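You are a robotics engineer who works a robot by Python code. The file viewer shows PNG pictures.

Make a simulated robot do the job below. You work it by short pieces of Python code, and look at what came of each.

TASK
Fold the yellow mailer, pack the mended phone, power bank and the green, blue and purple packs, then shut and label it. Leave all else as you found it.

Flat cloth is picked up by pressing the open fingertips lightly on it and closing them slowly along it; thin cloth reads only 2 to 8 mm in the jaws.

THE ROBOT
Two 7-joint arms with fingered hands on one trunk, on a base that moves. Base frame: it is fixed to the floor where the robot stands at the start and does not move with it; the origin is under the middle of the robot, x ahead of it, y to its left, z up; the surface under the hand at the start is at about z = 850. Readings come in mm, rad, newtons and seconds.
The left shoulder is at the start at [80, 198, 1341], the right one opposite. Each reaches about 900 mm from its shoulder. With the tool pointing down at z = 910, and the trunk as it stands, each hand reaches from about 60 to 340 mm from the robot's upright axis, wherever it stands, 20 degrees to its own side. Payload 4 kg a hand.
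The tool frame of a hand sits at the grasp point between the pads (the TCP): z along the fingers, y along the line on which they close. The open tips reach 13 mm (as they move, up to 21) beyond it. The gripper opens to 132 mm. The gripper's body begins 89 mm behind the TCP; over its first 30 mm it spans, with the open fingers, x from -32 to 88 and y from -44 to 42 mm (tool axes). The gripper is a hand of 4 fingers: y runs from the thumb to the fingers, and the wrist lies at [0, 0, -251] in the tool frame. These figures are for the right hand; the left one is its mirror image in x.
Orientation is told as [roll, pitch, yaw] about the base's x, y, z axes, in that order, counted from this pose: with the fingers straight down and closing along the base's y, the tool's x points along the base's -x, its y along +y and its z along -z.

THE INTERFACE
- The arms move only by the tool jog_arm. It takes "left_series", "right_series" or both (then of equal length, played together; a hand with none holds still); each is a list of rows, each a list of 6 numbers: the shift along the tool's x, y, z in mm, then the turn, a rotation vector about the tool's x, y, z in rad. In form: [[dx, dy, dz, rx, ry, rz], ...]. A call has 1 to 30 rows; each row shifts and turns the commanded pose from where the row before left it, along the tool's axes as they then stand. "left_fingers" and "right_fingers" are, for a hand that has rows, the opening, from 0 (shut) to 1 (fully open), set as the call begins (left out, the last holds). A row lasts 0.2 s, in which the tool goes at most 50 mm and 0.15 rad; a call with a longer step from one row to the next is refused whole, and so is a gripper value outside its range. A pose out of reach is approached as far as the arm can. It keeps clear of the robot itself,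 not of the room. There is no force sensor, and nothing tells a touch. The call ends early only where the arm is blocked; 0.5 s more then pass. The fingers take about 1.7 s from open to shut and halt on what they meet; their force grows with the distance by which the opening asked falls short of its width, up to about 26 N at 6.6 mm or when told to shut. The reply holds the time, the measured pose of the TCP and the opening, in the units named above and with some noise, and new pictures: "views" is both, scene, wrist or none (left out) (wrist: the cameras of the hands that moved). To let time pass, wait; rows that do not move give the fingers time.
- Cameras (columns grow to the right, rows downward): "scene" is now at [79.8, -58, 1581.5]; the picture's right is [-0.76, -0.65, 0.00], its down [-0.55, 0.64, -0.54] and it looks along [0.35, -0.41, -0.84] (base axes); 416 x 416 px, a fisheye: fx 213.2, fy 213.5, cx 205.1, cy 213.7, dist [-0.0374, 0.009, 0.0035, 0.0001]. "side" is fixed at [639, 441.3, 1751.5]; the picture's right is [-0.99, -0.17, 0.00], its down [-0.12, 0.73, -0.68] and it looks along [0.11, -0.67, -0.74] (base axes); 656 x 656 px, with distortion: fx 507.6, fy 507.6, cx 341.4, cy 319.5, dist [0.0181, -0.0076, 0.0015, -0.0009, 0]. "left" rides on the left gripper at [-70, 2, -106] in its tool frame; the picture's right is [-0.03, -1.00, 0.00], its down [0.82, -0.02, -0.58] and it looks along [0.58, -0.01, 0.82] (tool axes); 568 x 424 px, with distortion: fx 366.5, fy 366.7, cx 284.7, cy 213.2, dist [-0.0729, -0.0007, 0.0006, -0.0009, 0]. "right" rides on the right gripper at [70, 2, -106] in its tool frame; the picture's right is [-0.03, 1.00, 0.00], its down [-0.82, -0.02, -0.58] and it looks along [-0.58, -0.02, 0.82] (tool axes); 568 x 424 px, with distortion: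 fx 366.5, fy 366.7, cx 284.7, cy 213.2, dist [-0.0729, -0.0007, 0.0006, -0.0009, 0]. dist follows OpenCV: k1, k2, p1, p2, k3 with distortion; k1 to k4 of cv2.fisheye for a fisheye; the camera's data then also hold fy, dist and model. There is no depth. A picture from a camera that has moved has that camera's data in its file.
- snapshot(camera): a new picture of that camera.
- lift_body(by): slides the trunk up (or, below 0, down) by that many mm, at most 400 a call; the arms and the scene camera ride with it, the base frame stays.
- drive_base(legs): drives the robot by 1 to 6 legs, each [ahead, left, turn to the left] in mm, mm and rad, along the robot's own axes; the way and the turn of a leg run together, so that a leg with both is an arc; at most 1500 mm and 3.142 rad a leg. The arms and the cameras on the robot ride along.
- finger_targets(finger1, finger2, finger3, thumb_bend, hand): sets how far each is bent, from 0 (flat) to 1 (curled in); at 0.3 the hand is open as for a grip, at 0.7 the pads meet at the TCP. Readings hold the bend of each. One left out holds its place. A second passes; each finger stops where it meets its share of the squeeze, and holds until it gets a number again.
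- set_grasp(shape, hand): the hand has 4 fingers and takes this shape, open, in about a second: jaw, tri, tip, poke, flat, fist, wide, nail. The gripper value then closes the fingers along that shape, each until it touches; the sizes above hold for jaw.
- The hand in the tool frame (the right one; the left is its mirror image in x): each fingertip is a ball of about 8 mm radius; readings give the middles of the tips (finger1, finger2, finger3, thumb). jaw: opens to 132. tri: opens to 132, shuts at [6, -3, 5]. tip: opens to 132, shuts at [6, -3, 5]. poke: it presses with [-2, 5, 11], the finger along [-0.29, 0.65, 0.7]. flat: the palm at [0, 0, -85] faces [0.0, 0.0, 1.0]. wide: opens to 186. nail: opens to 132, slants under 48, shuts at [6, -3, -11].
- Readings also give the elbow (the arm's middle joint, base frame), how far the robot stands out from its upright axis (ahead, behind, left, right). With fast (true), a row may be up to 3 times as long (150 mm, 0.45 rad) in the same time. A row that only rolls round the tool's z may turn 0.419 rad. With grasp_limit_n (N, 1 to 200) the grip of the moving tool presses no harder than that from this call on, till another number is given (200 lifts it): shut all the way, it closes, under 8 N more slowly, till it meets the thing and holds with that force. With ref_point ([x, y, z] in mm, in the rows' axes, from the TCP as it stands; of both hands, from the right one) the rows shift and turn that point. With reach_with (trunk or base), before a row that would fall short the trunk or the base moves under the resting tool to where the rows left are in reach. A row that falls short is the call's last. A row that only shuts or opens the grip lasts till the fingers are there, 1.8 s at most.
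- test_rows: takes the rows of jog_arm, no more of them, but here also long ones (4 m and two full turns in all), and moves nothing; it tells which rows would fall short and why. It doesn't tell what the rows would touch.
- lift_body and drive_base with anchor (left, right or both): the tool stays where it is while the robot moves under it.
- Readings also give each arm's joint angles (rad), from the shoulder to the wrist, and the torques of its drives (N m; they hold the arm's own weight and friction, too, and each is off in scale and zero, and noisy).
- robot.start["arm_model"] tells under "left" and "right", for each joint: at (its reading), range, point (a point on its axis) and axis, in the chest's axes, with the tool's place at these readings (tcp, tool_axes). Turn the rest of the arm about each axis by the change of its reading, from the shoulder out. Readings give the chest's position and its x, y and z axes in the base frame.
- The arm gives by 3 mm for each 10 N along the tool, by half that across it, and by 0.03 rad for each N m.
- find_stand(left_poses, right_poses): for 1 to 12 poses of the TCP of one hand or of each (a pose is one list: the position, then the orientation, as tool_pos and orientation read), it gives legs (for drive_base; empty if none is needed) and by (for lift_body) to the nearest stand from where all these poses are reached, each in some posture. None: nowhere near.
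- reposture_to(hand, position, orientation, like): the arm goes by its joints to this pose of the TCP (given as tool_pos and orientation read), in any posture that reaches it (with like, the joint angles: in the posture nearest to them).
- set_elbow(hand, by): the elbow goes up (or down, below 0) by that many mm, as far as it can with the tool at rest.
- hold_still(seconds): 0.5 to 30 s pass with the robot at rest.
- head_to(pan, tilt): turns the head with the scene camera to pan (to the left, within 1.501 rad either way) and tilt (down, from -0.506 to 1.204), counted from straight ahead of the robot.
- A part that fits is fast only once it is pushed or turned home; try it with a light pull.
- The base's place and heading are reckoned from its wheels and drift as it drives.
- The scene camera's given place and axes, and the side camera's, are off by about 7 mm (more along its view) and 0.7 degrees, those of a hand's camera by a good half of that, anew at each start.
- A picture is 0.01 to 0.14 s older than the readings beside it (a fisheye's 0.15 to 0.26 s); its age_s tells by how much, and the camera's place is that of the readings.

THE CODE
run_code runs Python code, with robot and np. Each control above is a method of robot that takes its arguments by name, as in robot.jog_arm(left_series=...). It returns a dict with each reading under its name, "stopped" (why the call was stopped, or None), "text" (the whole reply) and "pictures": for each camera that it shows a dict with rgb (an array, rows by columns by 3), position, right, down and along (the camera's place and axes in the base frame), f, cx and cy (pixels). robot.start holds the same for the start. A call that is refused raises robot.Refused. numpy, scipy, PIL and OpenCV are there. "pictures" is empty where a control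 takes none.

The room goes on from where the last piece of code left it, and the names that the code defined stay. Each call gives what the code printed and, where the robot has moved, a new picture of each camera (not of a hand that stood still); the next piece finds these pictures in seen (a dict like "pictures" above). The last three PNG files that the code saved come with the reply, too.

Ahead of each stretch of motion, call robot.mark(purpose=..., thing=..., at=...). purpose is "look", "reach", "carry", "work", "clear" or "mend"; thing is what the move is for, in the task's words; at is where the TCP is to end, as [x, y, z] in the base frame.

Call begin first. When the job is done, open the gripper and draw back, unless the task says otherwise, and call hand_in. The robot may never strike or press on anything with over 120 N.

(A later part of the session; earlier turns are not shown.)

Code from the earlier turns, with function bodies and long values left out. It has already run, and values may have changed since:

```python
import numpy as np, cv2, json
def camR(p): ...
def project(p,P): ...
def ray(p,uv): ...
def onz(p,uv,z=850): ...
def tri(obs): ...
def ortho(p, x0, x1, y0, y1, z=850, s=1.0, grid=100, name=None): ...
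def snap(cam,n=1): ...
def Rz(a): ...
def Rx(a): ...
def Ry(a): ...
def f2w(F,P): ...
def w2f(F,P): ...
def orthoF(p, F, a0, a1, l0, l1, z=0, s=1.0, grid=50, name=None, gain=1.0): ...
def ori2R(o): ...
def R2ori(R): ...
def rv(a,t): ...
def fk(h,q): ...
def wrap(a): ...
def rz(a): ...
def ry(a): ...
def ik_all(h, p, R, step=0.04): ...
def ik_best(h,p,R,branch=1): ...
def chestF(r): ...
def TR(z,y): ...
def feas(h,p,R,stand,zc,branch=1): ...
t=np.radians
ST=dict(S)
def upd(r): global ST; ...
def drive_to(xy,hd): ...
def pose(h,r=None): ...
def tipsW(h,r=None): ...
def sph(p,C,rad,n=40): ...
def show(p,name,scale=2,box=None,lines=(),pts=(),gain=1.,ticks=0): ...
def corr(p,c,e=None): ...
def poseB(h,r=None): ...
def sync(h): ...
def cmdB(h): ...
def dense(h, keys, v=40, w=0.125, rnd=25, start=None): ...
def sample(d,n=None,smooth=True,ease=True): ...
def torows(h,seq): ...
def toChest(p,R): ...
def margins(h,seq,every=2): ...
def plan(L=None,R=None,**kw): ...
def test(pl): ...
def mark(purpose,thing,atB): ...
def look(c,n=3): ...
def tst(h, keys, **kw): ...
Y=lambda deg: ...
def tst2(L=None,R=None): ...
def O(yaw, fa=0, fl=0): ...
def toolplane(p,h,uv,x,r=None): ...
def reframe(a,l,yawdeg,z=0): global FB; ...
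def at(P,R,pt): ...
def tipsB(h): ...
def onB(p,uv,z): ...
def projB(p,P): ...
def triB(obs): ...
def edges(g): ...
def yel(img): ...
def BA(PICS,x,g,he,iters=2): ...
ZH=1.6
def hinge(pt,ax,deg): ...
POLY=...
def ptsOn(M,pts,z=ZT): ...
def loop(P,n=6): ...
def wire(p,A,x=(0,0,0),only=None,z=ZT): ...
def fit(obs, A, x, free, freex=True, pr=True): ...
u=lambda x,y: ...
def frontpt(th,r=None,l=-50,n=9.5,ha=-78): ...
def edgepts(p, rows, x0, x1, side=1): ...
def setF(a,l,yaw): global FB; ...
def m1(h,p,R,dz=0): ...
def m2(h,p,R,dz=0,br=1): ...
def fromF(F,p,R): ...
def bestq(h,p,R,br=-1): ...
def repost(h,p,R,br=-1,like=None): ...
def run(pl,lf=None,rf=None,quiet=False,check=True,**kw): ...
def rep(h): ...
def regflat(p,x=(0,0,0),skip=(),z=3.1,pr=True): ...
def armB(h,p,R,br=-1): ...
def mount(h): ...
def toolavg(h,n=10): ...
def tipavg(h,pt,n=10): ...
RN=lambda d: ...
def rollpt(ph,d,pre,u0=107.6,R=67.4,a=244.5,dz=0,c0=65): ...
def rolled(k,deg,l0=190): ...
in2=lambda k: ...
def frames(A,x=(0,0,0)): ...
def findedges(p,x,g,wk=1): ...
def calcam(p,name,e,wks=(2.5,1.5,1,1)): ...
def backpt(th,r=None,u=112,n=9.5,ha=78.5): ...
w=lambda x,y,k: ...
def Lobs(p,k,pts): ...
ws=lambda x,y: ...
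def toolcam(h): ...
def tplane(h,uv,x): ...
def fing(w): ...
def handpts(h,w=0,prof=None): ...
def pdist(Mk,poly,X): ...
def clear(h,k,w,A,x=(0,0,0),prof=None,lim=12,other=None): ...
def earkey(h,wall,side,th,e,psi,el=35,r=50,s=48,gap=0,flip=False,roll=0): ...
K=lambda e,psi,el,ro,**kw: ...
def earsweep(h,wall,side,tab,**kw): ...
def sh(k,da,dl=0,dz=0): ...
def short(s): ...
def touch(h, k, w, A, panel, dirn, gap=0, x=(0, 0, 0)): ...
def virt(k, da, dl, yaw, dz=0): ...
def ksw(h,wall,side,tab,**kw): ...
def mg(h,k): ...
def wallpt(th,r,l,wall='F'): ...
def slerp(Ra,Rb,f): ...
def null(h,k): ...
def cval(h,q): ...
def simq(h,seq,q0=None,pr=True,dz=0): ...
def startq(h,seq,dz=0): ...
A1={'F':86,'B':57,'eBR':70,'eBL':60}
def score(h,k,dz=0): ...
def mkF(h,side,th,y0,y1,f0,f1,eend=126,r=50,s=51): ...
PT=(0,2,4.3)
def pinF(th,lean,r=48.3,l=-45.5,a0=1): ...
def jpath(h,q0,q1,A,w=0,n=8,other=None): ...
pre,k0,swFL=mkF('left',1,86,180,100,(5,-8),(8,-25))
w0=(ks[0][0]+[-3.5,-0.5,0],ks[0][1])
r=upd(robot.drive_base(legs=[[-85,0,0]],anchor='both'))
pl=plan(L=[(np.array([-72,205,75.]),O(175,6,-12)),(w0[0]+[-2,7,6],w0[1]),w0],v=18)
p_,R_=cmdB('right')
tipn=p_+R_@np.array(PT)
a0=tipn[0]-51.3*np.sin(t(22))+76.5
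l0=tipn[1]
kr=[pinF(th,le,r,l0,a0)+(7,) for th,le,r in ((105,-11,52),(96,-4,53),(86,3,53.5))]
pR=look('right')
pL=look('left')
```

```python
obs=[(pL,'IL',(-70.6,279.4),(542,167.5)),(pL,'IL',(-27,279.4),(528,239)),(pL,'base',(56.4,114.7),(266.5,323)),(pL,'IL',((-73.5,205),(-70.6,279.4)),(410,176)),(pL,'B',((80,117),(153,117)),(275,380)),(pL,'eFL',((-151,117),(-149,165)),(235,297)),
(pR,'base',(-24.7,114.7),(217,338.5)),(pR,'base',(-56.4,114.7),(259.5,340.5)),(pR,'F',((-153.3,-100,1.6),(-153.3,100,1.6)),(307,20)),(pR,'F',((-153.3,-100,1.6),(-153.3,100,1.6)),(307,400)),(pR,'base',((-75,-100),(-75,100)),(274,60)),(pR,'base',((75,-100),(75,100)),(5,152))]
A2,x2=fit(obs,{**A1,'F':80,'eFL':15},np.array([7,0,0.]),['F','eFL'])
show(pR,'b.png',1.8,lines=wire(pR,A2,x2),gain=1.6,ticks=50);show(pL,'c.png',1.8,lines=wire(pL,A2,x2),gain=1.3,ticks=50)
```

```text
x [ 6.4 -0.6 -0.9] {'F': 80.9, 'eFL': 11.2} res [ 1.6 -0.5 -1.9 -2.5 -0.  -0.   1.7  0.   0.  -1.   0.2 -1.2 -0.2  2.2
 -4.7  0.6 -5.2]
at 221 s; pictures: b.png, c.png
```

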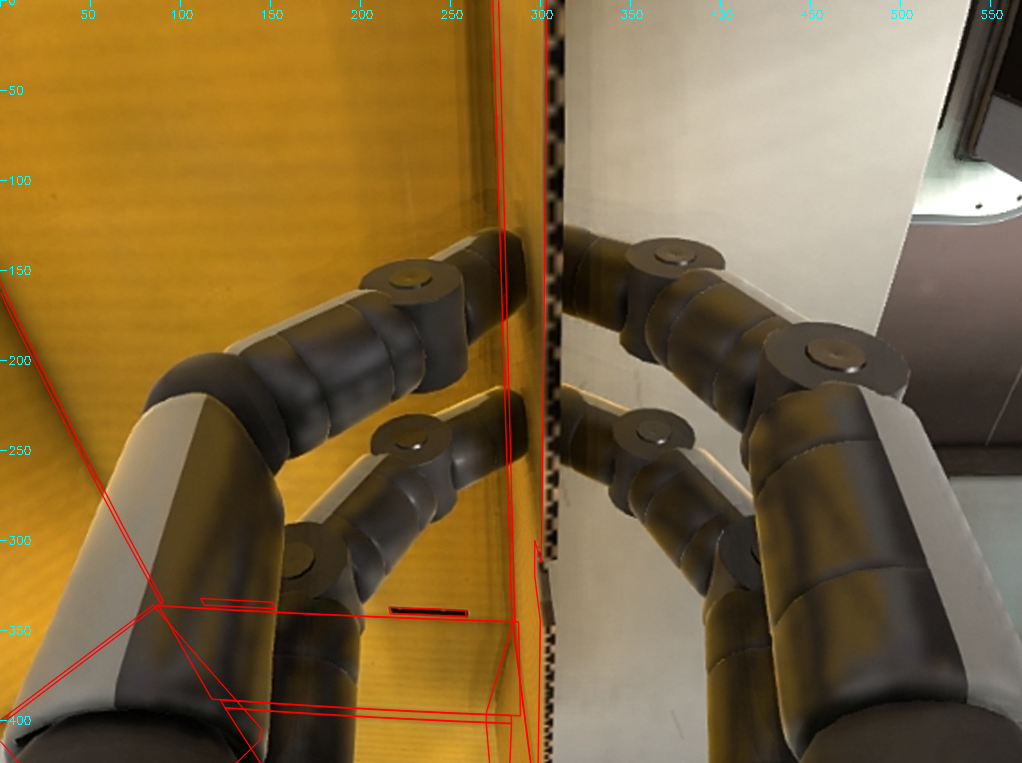

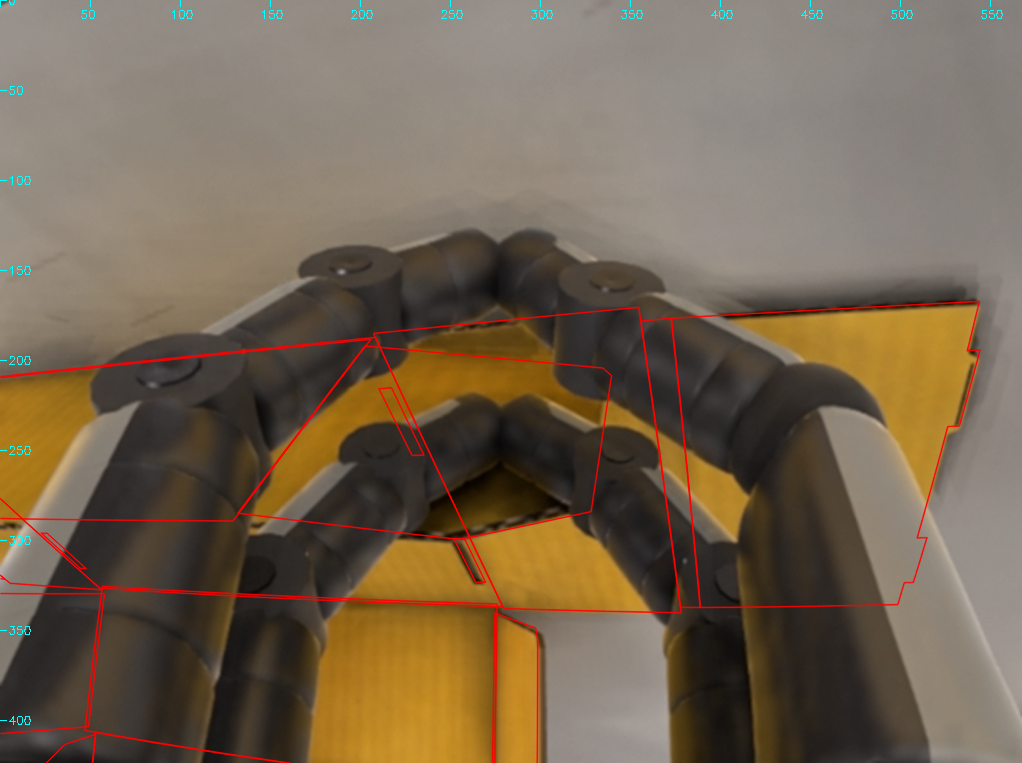

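```python
reframe(6.4,-0.6,-0.9)
A1={'F':81,'B':56,'eBR':70,'eBL':60}
pre,k0,swFL=mkF('left',1,81,180,100,(5,-8),(8,-25),eend=130,r=47)
print(cmdB('left')[0].round(),[k[0].round() for e,_,k in swFL[:3]])
p_,R_=cmdB('right')
run(plan(R=[(p_+[0.5,0,-5],R_,4)]))
pl=plan(L=[(k[0],k[1],11) for e,_,k in swFL if e>=24],w=0.14);simq('left',pl['left'])
run(pl)
pL=look('left');show(pL,'c.png',1.8,lines=wire(pL,{**A1,'eFL':128}),gain=1.3,ticks=50)
```

```text
[-104.  174.   54.] [array([-115.,  169.,   49.]), array([-105.,  173.,   50.]), array([-94., 175.,  52.])]
right at [-81.1 -43.6  55.8] err [-1.4  0.7  1.4] rot [ 0.004  0.001 -0.005] w 1.1 q [-0.54 -0.26  0.85  1.3   0.84 -2.34 -1.75] chest 1376.5
left margin 0.55 0.60 0.59 0.59 0.59 0.59 0.59 0.60 0.60 0.61 0.62 0.62 
   body 119 124 129 134 139 144 149 154 157 161 164 165 
   end [ 0.2  -0.24  0.67  1.43  1.28 -2.24 -2.29]
left at [-33.5 120.8  53.3] err [-0.2  1.1  0.3] rot [-0.001 -0.    -0.001] w 0.1 q [ 0.21 -0.29  0.75  1.38  1.27 -2.23 -2.31] chest 1376.5
at 225 s; pictures: scene, left, side, c.png
```

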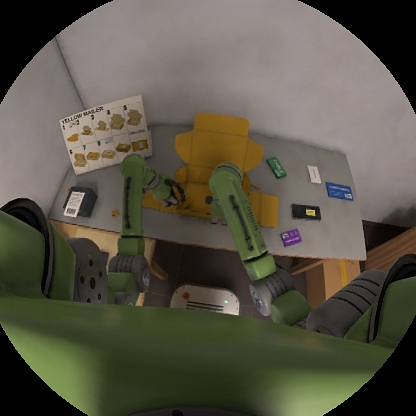

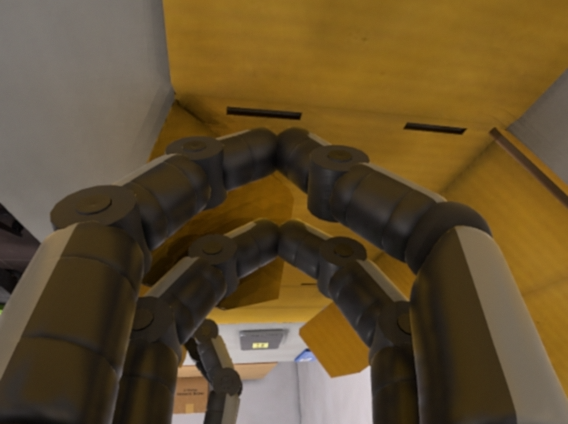

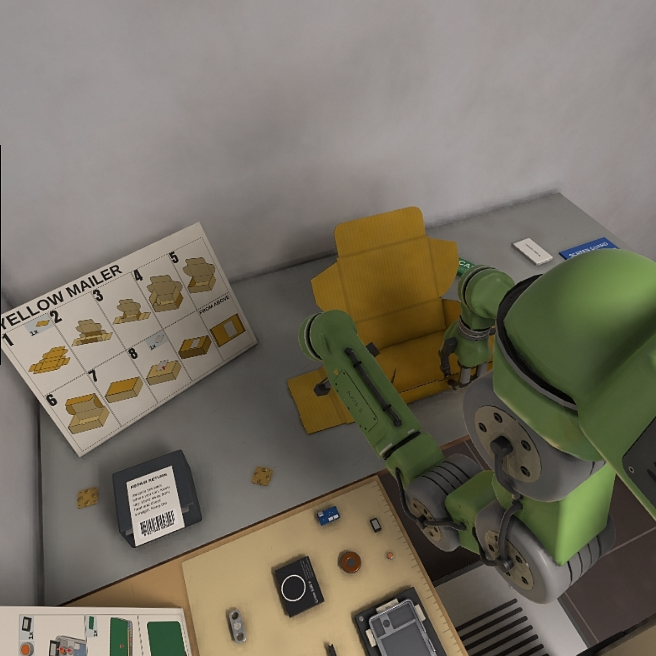

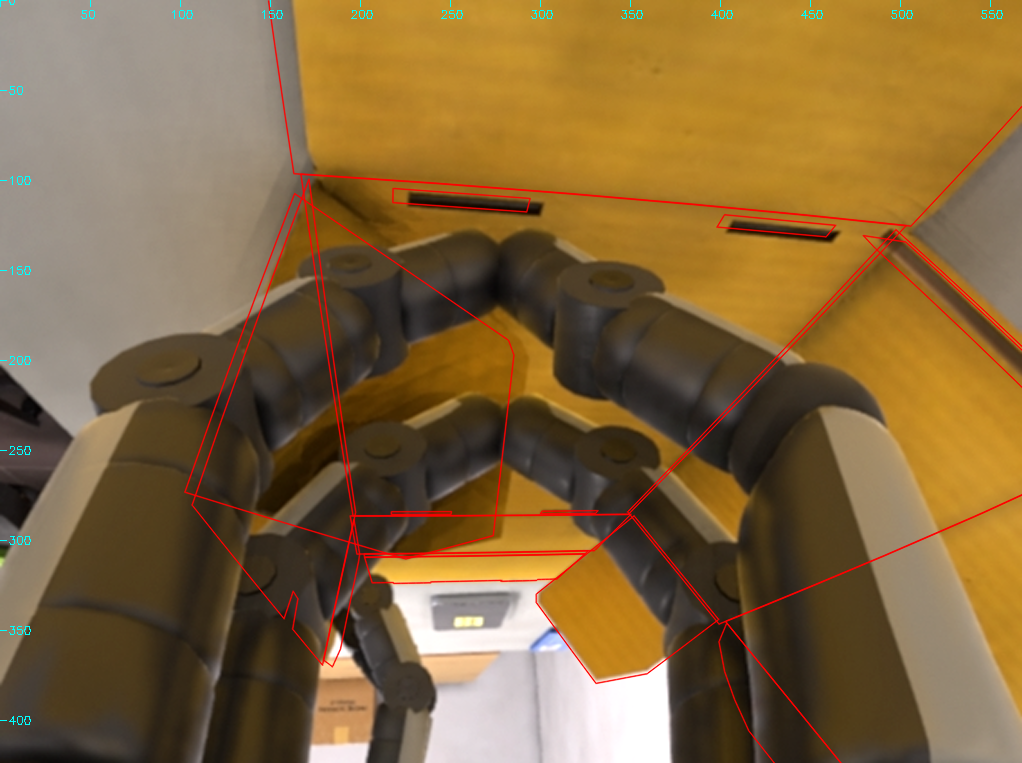

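```python
def fitFL(pL,u1,u2,e0):
    obs=[(pL,'eFL',(-82.5,189.7,0.3),u1),(pL,'eFL',(-136.5,189.7,0.3),u2),(pL,'base',(-56.4,114.7),(226.5,110)),(pL,'base',(-24.7,114.7),(301,115)),(pL,'base',(24.7,114.7),(405,126)),(pL,'base',(56.4,114.7),(464,131))]
    return fit(obs,{**A1,'F':80,'eFL':e0},np.array([2,0,0.]),['F','eFL'])
A2,x2=fitFL(pL,(293,193),(278.5,298),125)
upd(robot.hold_still(seconds=10))
pL=look('left');show(pL,'c.png',1.8,lines=wire(pL,A2,x2),gain=1.6,ticks=50)
```

```text
x [ 0.9 -1.1 -1.2] {'F': 80.3, 'eFL': 128.7} res [-0.9  2.2  1.5  0.1 -0.5 -1.3 -0.6  0.2  0.  -0.6  0.4  0.8]
at 235 s; pictures: scene, side, c.png
```

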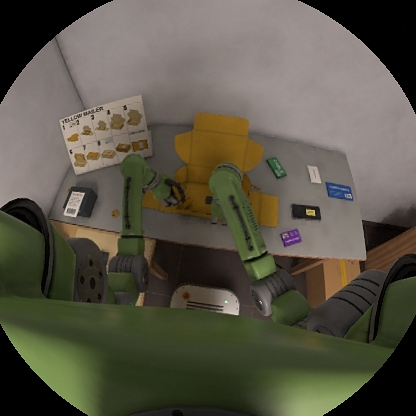

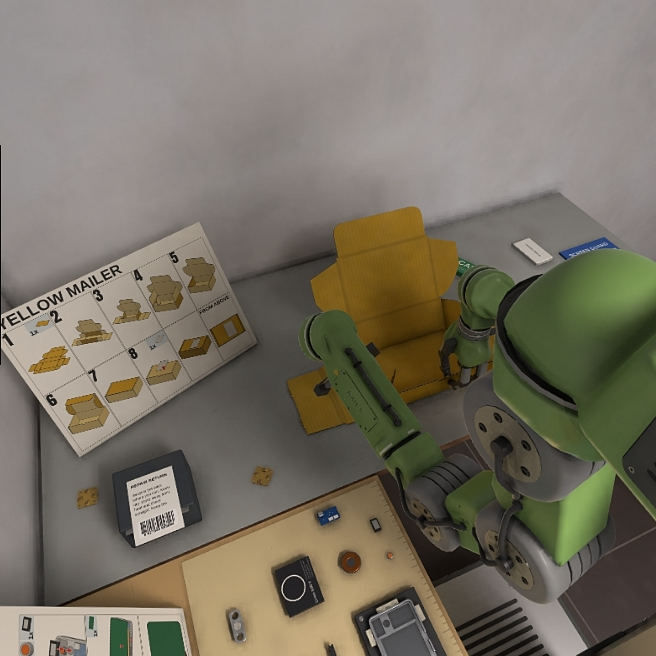

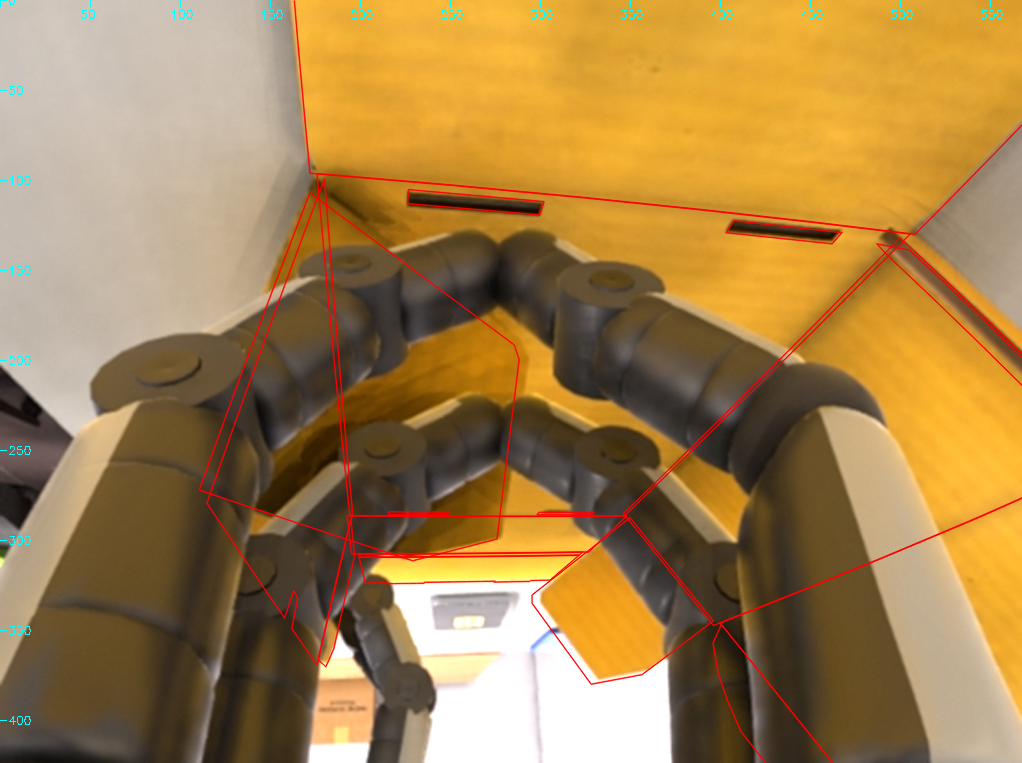

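```python
reframe(0.9,-1.1,-1.2)
A1={'F':80,'B':56,'eBR':70,'eBL':60,'eFL':70}
pre,k0,swFL=mkF('left',1,80,180,100,(5,-8),(8,-25),eend=130,r=47)
kk={int(e):k for e,_,k in swFL}
Rs=O(180,0,-56);THW=(0,-36,5)
s0=at((0,306,17),Rs,THW)
Lk=[(kk[108][0]+[0,1,0],kk[108][1],20),(kk[84][0]+[-2,4,1],kk[84][1],20),(kk[72][0]+[-4,22,6],slerp(kk[72][1],Rs,.12),25),(np.array([-25,250,68.]),slerp(kk[72][1],Rs,.62)),(s0[0]+[0,0,10],Rs)]
pl=plan(L=Lk,w=0.135)
for k in pl['left']: print(k[0].round(),clear('left',k,0,A1))
simq('left',pl['left']);print(s0[0],clear('left',s0,55,A1,lim=20))
print(robot.test_rows(left_series=torows('left',pl['left']))['text'][:300])
```

```text
[-37. 123.  53.] eFL:th.0 -6.5, F:f2.1.75 10.3
[-37. 133.  54.] eFL:f2.1.25 -0.8
[-40. 143.  55.] eFL:f3.0.75 -6.2
[-47. 152.  56.] eFL:f2.0.75 -9.1
[-53. 165.  57.] eFL:f2.1 2.5
[-58. 180.  60.] 
[-56. 196.  63.] 
[-48. 213.  65.] 
[-37. 230.  67.] 
[-27. 247.  68.] 
[-19. 261.  67.] 
[-10. 275.  65.] 
[ -3. 286.  61.] 
[ -0. 290.  60.] 
left margin 0.64 0.63 0.62 0.61 0.58 0.52 0.45 0.39 0.36 0.35 0.36 0.29 0.22 0.23 
   body 159 157 154 149 145 143 151 166 188 214 240 270 304 321 
   end [ 0.67  0.85  0.09  0.27  1.62 -2.37 -1.4 ]
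[-4.40872848e-15  2.90014243e+02  4.96413171e+01] table:th.0 9.0
every row is in reach
left fingertips at the last pose, as now bent (base frame): [[821.0, -113.0, 913.0], [838.0, -144.0, 912.0], [843.0, -141.0, 903.0], [826.0, -109.0, 904.0]]
at 235 s; pictures: scene, side
```

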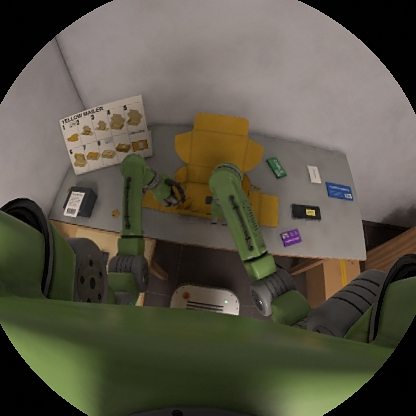

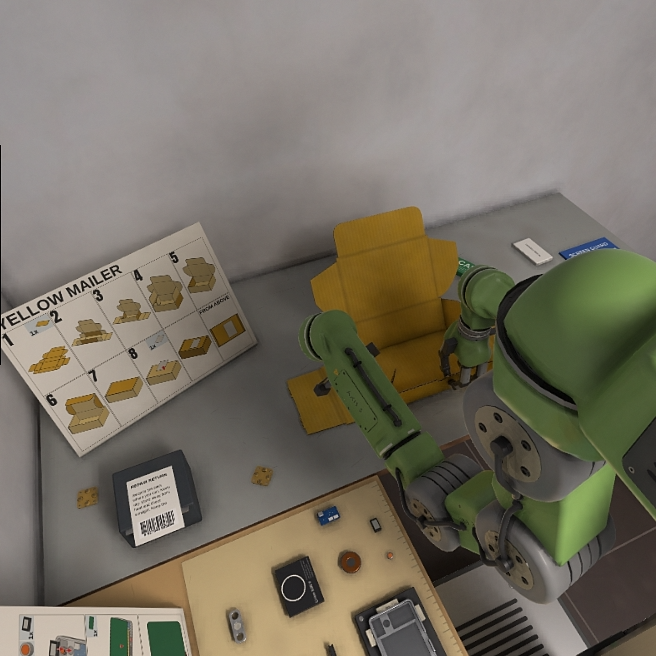

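```python
Rs=O(180,0,-52);THW=(0,-38.5,5)
s0=at((-22,305,17),Rs,THW)
mark('clear','yellow mailer: front left ear',kk[72][0]+[-6,40,8])
run(plan(L=Lk[:2]+[(kk[72][0]+[-4,20,5],slerp(kk[72][1],Rs,.1),25),(np.array([-52,205,66.]),slerp(kk[72][1],Rs,.35))],w=0.135),quiet=True)
pE=look('left')
mark('reach','yellow mailer: left wing',s0[0])
pl=plan(L=[(np.array([-35,262,68.]),slerp(kk[72][1],Rs,.78)),(s0[0]+[0,0,8],Rs),(s0[0],Rs,10)],w=0.135)
for k in pl['left']: print(k[0].round(),clear('left',k,60,A1))
run(pl,lf=0.455)
show(pE,'b.png',1.8,lines=wire(pE,A1),gain=1.3,ticks=50)
pL=look('left');show(pL,'c.png',1.8,lines=wire(pL,A1),gain=1.3,ticks=50)
```

```text
[-51. 210.  66.] 
[-48. 225.  67.] 
[-43. 241.  68.] 
[-38. 256.  68.] 
[-31. 271.  67.] 
[-23. 284.  60.] 
[-22. 285.  53.] 
[-22. 285.  50.] table:th.0 9.0
left at [-22.8 285.3  51.3] err [-0.8  0.1  0.9] rot [-0.002 -0.     0.003] w 59.8 q [ 0.68  0.49  0.5   0.31  1.64 -2.44 -1.31] chest 1383.3
at 240 s; pictures: scene, left, side, b.png, c.png
```

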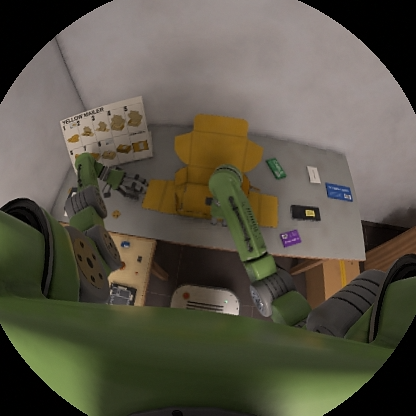

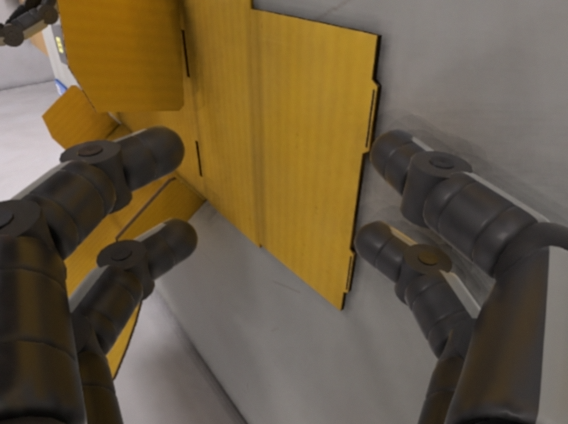

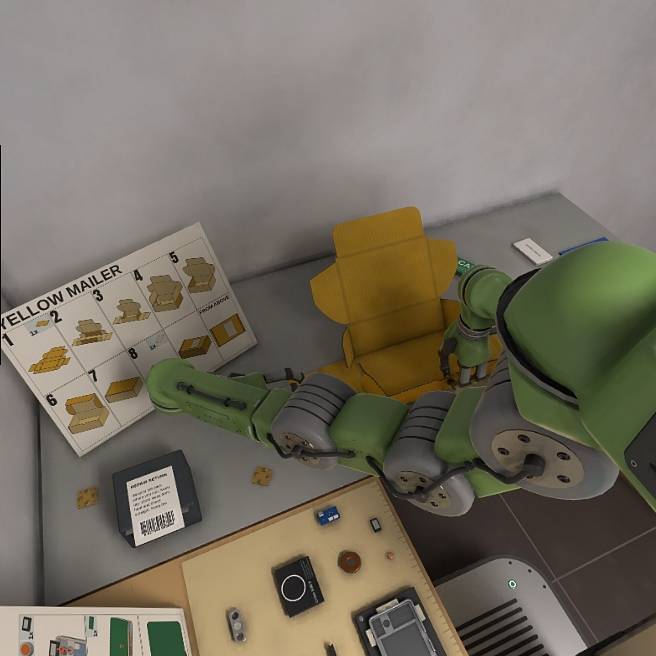

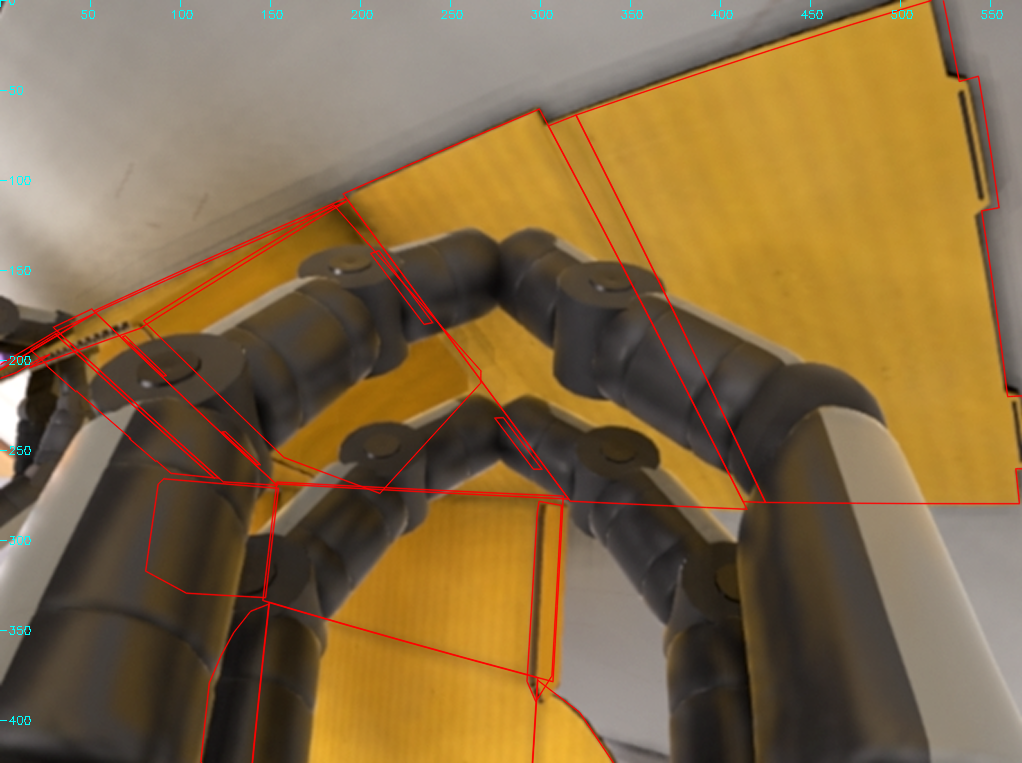

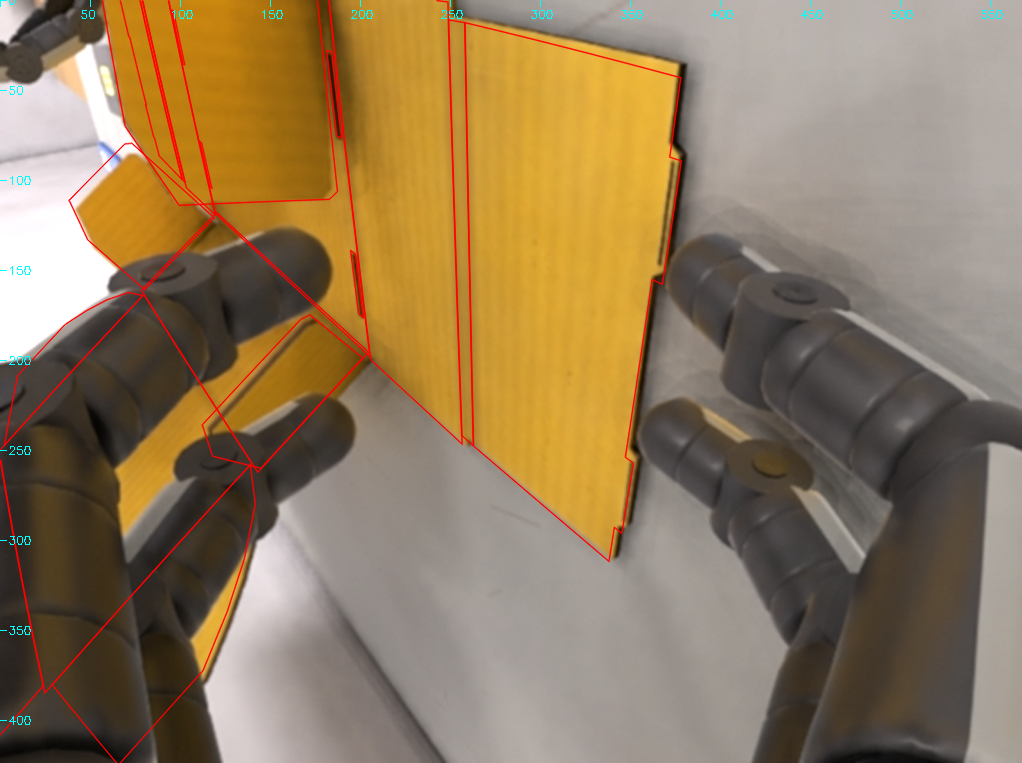

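```python
KR=cmdB('right');KR=(KR[0]+[0,0,1.5],KR[1])
mark('work','yellow mailer: left wing',rolled(KR,-7.5,-122)[0])
run(plan(R=[rolled(KR,-d,-122)+(4,) for d in (2.5,5,7.5)],w=0.04))
pL=look('left');show(pL,'c.png',1.8,lines=wire(pL,{**A1,'roll':-7.5,'z':16,'AL':-3},(0,-1,0)),gain=1.3,ticks=50)
```

```text
right at [-79.8 -53.5  65.3] err [-0.1 -0.7 -0.2] rot [-0.009  0.002 -0.004] w 0.4 q [-0.45 -0.34  0.88  1.36  0.9  -2.26 -1.86] chest 1383.2
at 241 s; pictures: scene, right, side, c.png
```

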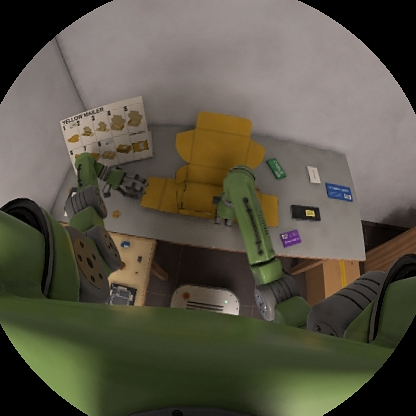

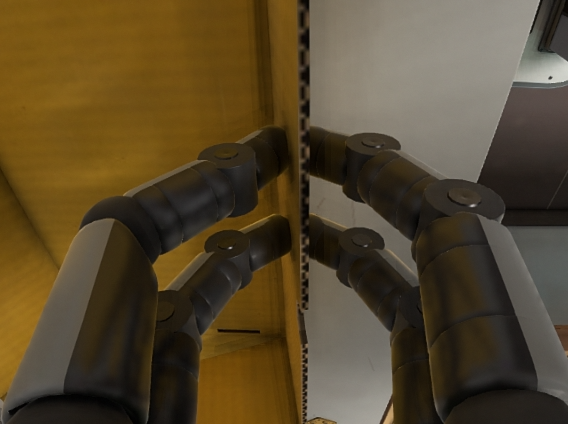

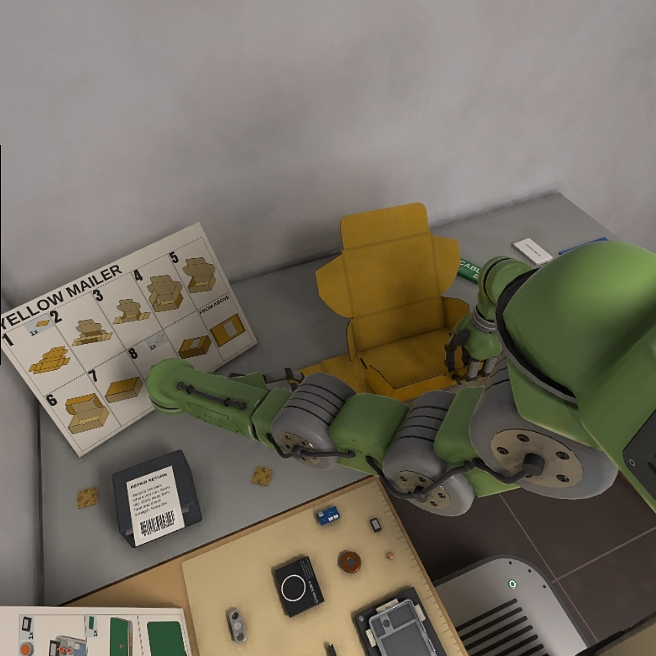

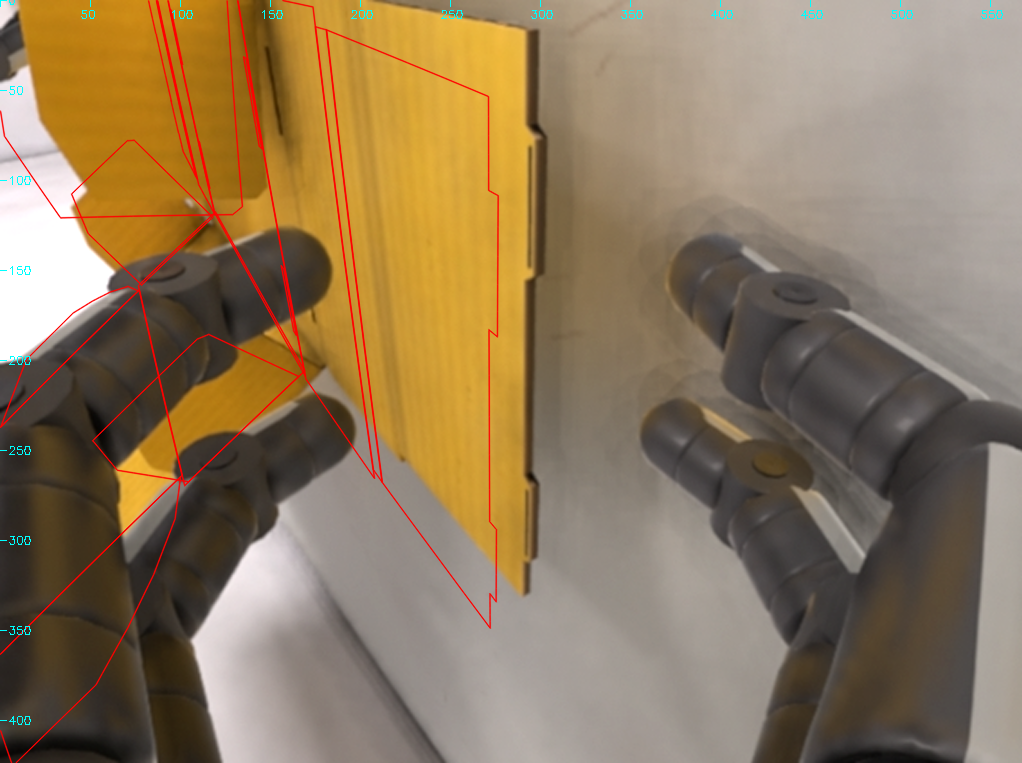

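```python
obs=[(pL,'IL',(-70.6,279.4),(292,16)),(pL,'IL',(70.6,279.4),(291,330)),(pL,'AL',(78,197),(223,257)),(pL,'base',(76.5,119.5),(181,203)),(pL,'base',(-56.4,114.7),(148.5,26)),(pL,'base',(-24.7,114.7),(156,74.5)),(pL,'base',(56.4,114.7),(174,178)),(pL,'base',(76.5,-117),(116,122))]
A2,x2=fit(obs,{**A1,'roll':-6,'z':13,'AL':-3},np.array([-5,0,1.]),['roll','pitch','z','AL'])
M=frames(A2,x2);print(ptsOn(M['IL'],[(-70.6,279.4),(70.6,279.4),(-22,257)],1.6).round(1),ptsOn(M['base'],POLY['base'],0.2).round(1))
show(pL,'c.png',1.8,lines=wire(pL,A2,x2),gain=1.3,ticks=50)
```

```text
x [ 1.2 -1.8  2.1] {'roll': -3.9, 'pitch': -0.1, 'z': 13.9, 'AL': 0.5} res [ 0.3  0.4 -0.   0.7 -1.1 -2.1  0.1 -0.2 -0.9 -1.2  0.1  0.1  1.   0.8
  0.3  1.5]
[[-79.6 274.   35.9]
 [ 61.5 279.2  35.6]
 [-30.2 253.5  34.1]] [[ -70.8 -123.8    6.2]
 [  82.  -118.1    5.9]
 [  73.2  120.2   22. ]
 [ -79.7  114.5   22.3]]
at 241 s; pictures: c.png
```

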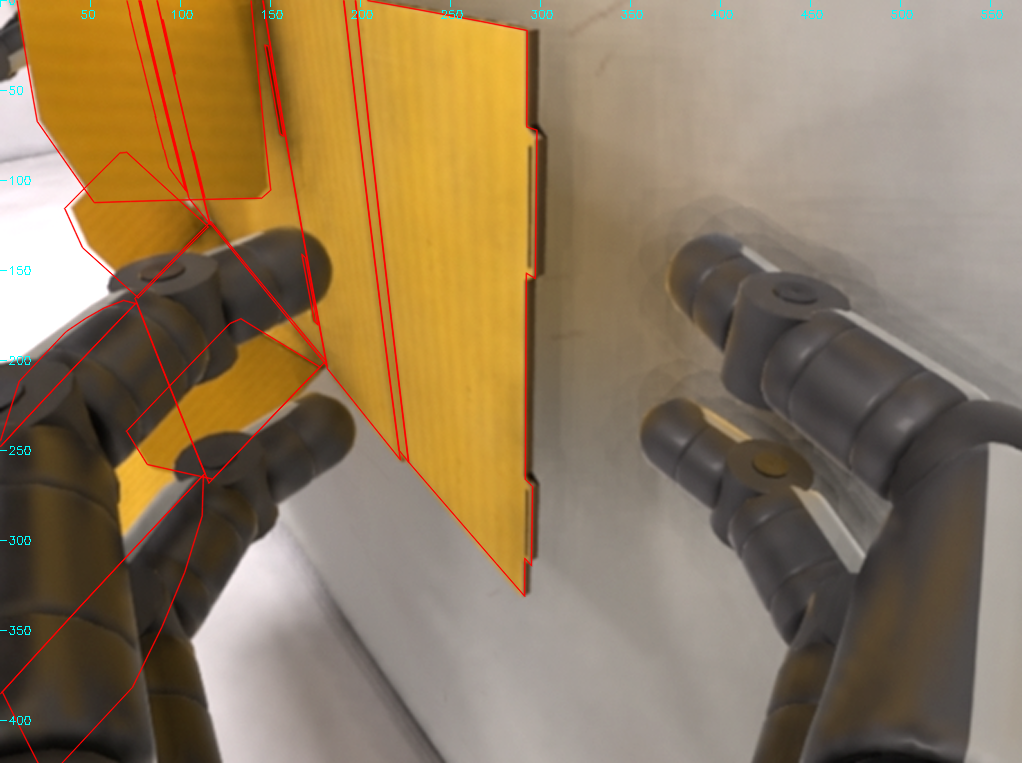

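```python
def wingpt(side,A_,S_,I_,q=52,a=-22,n=0,x=(0,0,0)):
    s='L' if side>0 else 'R';M=frames({'A'+s:A_,'S'+s:S_,'I'+s:I_},x)['I'+s]
    return ptsOn(M,[(a,side*(205+q),ZH+n)])[0]
mark('work','yellow mailer: left wing',wingpt(1,92,12,10))
run(plan(L=[at((-26,285,13.5),Rs,THW)+(12,),at((-26,256,13.5),Rs,THW)+(12,)]),quiet=True)
tipK=KR[0]+KR[1]@np.array(PT);a0=tipK[0]+8.7+76.5;print(tipK,a0)
Rk=[rolled(KR,-3.5,-122)+(4,),KR+(4,),pinF(74,12,49.3,tipK[1],a0)+(5,),pinF(68,20,48.3,tipK[1],a0)+(5,)]
Lk=[at(wingpt(1,A_,S_,I_,a=-24,n=-9.4),Rs,THW)+(10,) for A_,S_,I_ in ((7,3,3),(14,7,6),(21,9,8),(27,10,9))]
pl=plan(L=Lk,R=Rk,w=0.05);print(len(pl['left']))
run(pl)
pL=look('left');show(pL,'c.png',1.8,lines=wire(pL,{**A1,'F':68,'AL':27,'SL':10,'IL':9}),gain=1.3,ticks=50)
```

```text
[-81.39489247 -44.96441028  51.46967669] 3.8051075301691952
11
left at [-27.  219.5 105.7] err [-3.   1.4 -0.2] rot [-0.002 -0.001  0.001] w 60.4 q [ 0.57  0.09  1.06  0.31  1.81 -2.55 -1.03] chest 1383.3
right at [-93.  -44.9  52.9] err [-2.6  0.1  1.8] rot [0.004 0.003 0.005] w 0.8 q [-0.68 -0.45  0.76  1.57  0.42 -1.96 -1.84] chest 1383.3
at 245 s; pictures: scene, right, left, side, c.png
```

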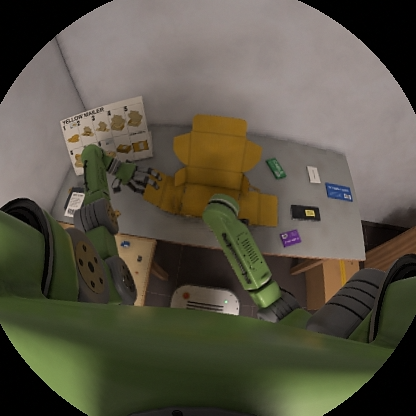

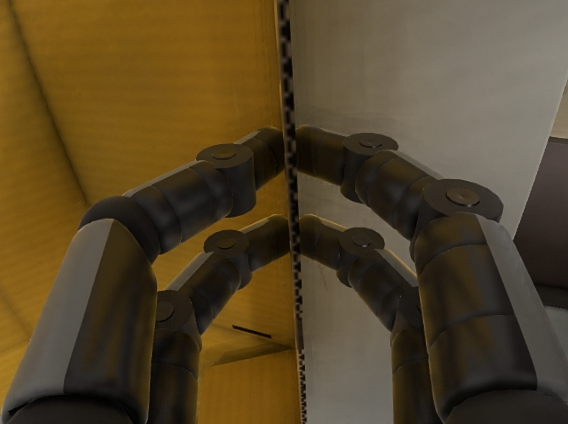

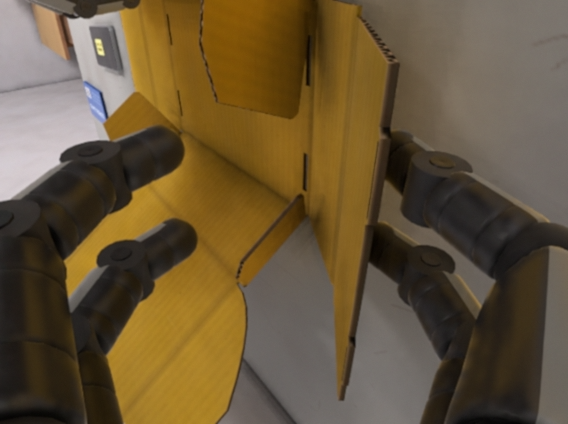

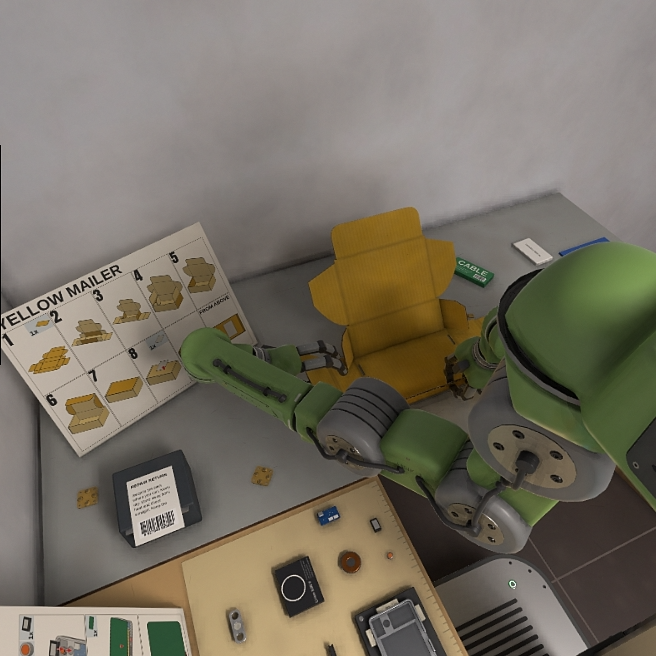

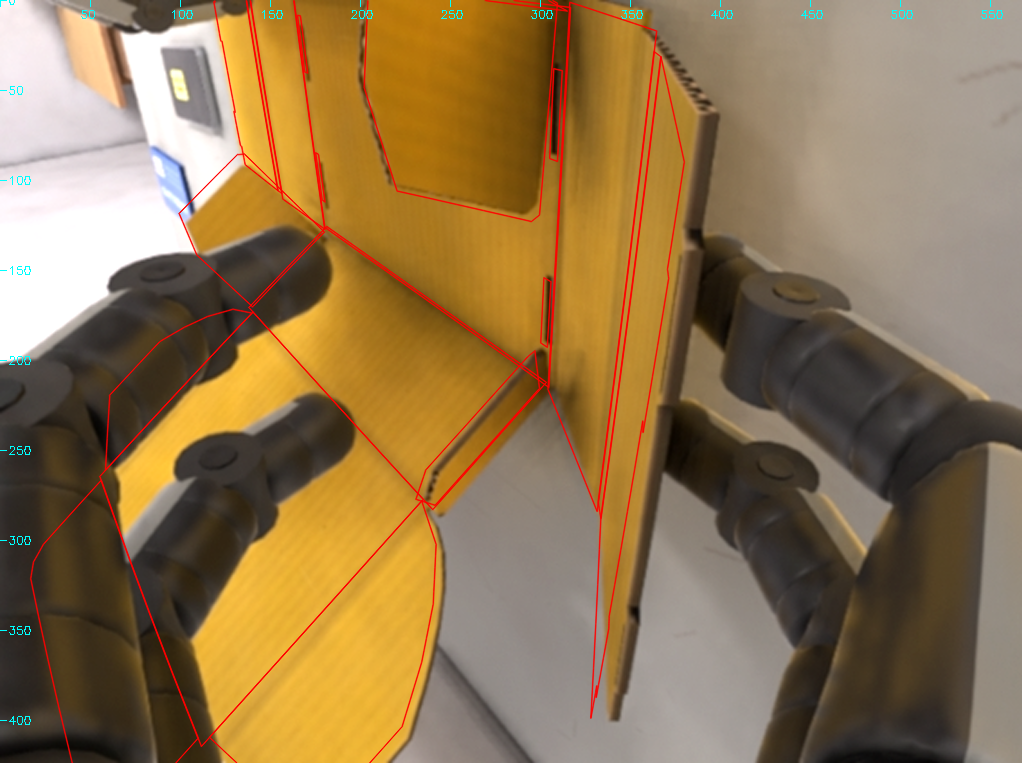

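```python
def wk(side,A_,S_,I_,lean,a=-24,q=53):
    return at(wingpt(side,A_,S_,I_,q=q,a=a),O(180,0,-lean) if side>0 else O(0,0,lean),(0,0,4.5))
g=wk(1,37,12,11,48);print(g[0].round(1),cmdB('left')[0].round(1))
tab=[(48,13,11,38),(60,14,12,26),(72,14,12,14),(83,14,12,5),(93,13,11,0)]
ks=[wk(1,*x) for x in tab]
for x,k in zip(tab,ks): print(k[0].round(),clear('left',k,2,{**A1,'F':68,'AL':x[0],'SL':x[1],'IL':x[2]},other=(cmdB('right'),0)))
simq('left',[g]+ks)
print(short(tst2(L=[g]+ks)))
```

```text
[-24.  216.5 103.2] [-24.  218.1 105.9]
[-24. 194. 120.] IL:f3.0 -1.2
[-24. 166. 133.] IL:f3.0 -1.3
[-24. 138. 140.] IL:f3.0 -1.3
[-24. 111. 141.] IL:f3.0 -1.5
[-24.  89. 138.] IL:f3.0 -1.7
left margin 0.35 0.37 0.29 0.26 0.27 0.30 
   body 206 176 157 154 160 167 
   end [-0.16 -0.33  1.36  0.89  0.97 -2.48 -0.46]
every row is in reach
at 245 s; pictures: scene, side
```

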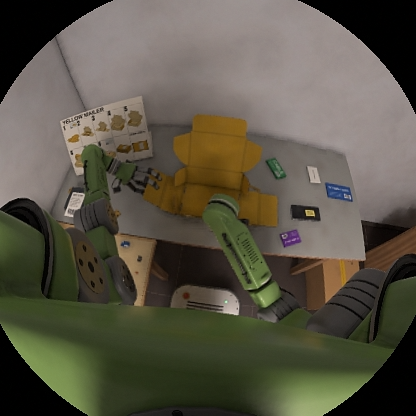

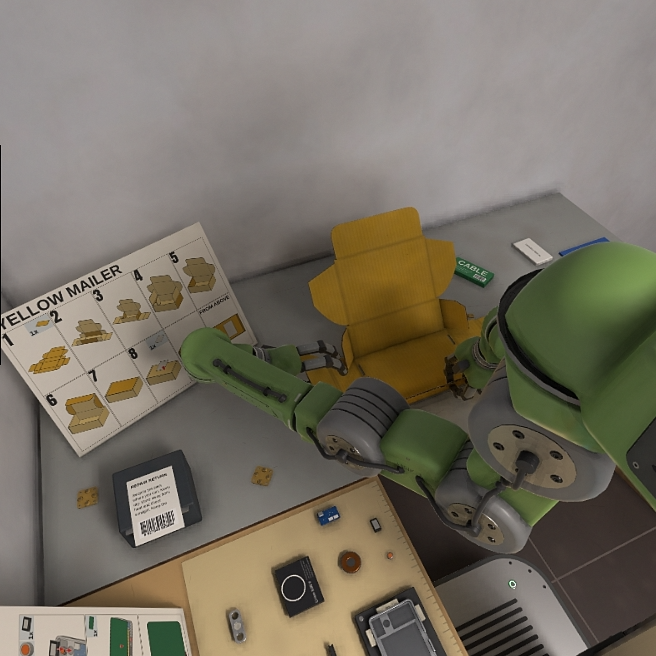

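```python
run(plan(L=[g+(3,)]),lf=0,quiet=True);run({'left':[g]},lf=0)
tab=[(48,12,11,36),(61,12,10,23),(73,11,10,11),(85,10,9,0),(94,10,8,-7)]
ks=[wk(1,*x)+(22,) for x in tab]
run(plan(L=ks))
pL=look('left');show(pL,'c.png',1.8,lines=wire(pL,{**A1,'F':68,'AL':94,'SL':10,'IL':8,'eFL':100,'eBL':100}),gain=1.3,ticks=50);rep('right')
```

```text
left at [-26.5 216.8 103.7] err [-2.5  0.3  0.5] rot [-0.002 -0.     0.001] w 47.0 q [ 0.55  0.03  1.1   0.38  1.74 -2.53 -1.02] chest 1383.2
left at [-25.   93.1 142.7] err [-1.   1.4  2.4] rot [-0.     0.002  0.004] w 19.0 q [-0.23 -0.34  1.43  0.82  0.86 -2.5  -0.42] chest 1381.7
right at [-92.9 -44.8  52.7] err [-2.5  0.2  1.6] rot [0.005 0.003 0.002] w 0.9 q [-0.68 -0.45  0.76  1.57  0.42 -1.96 -1.83] chest 1381.7
at 249 s; pictures: scene, left, side, c.png
```

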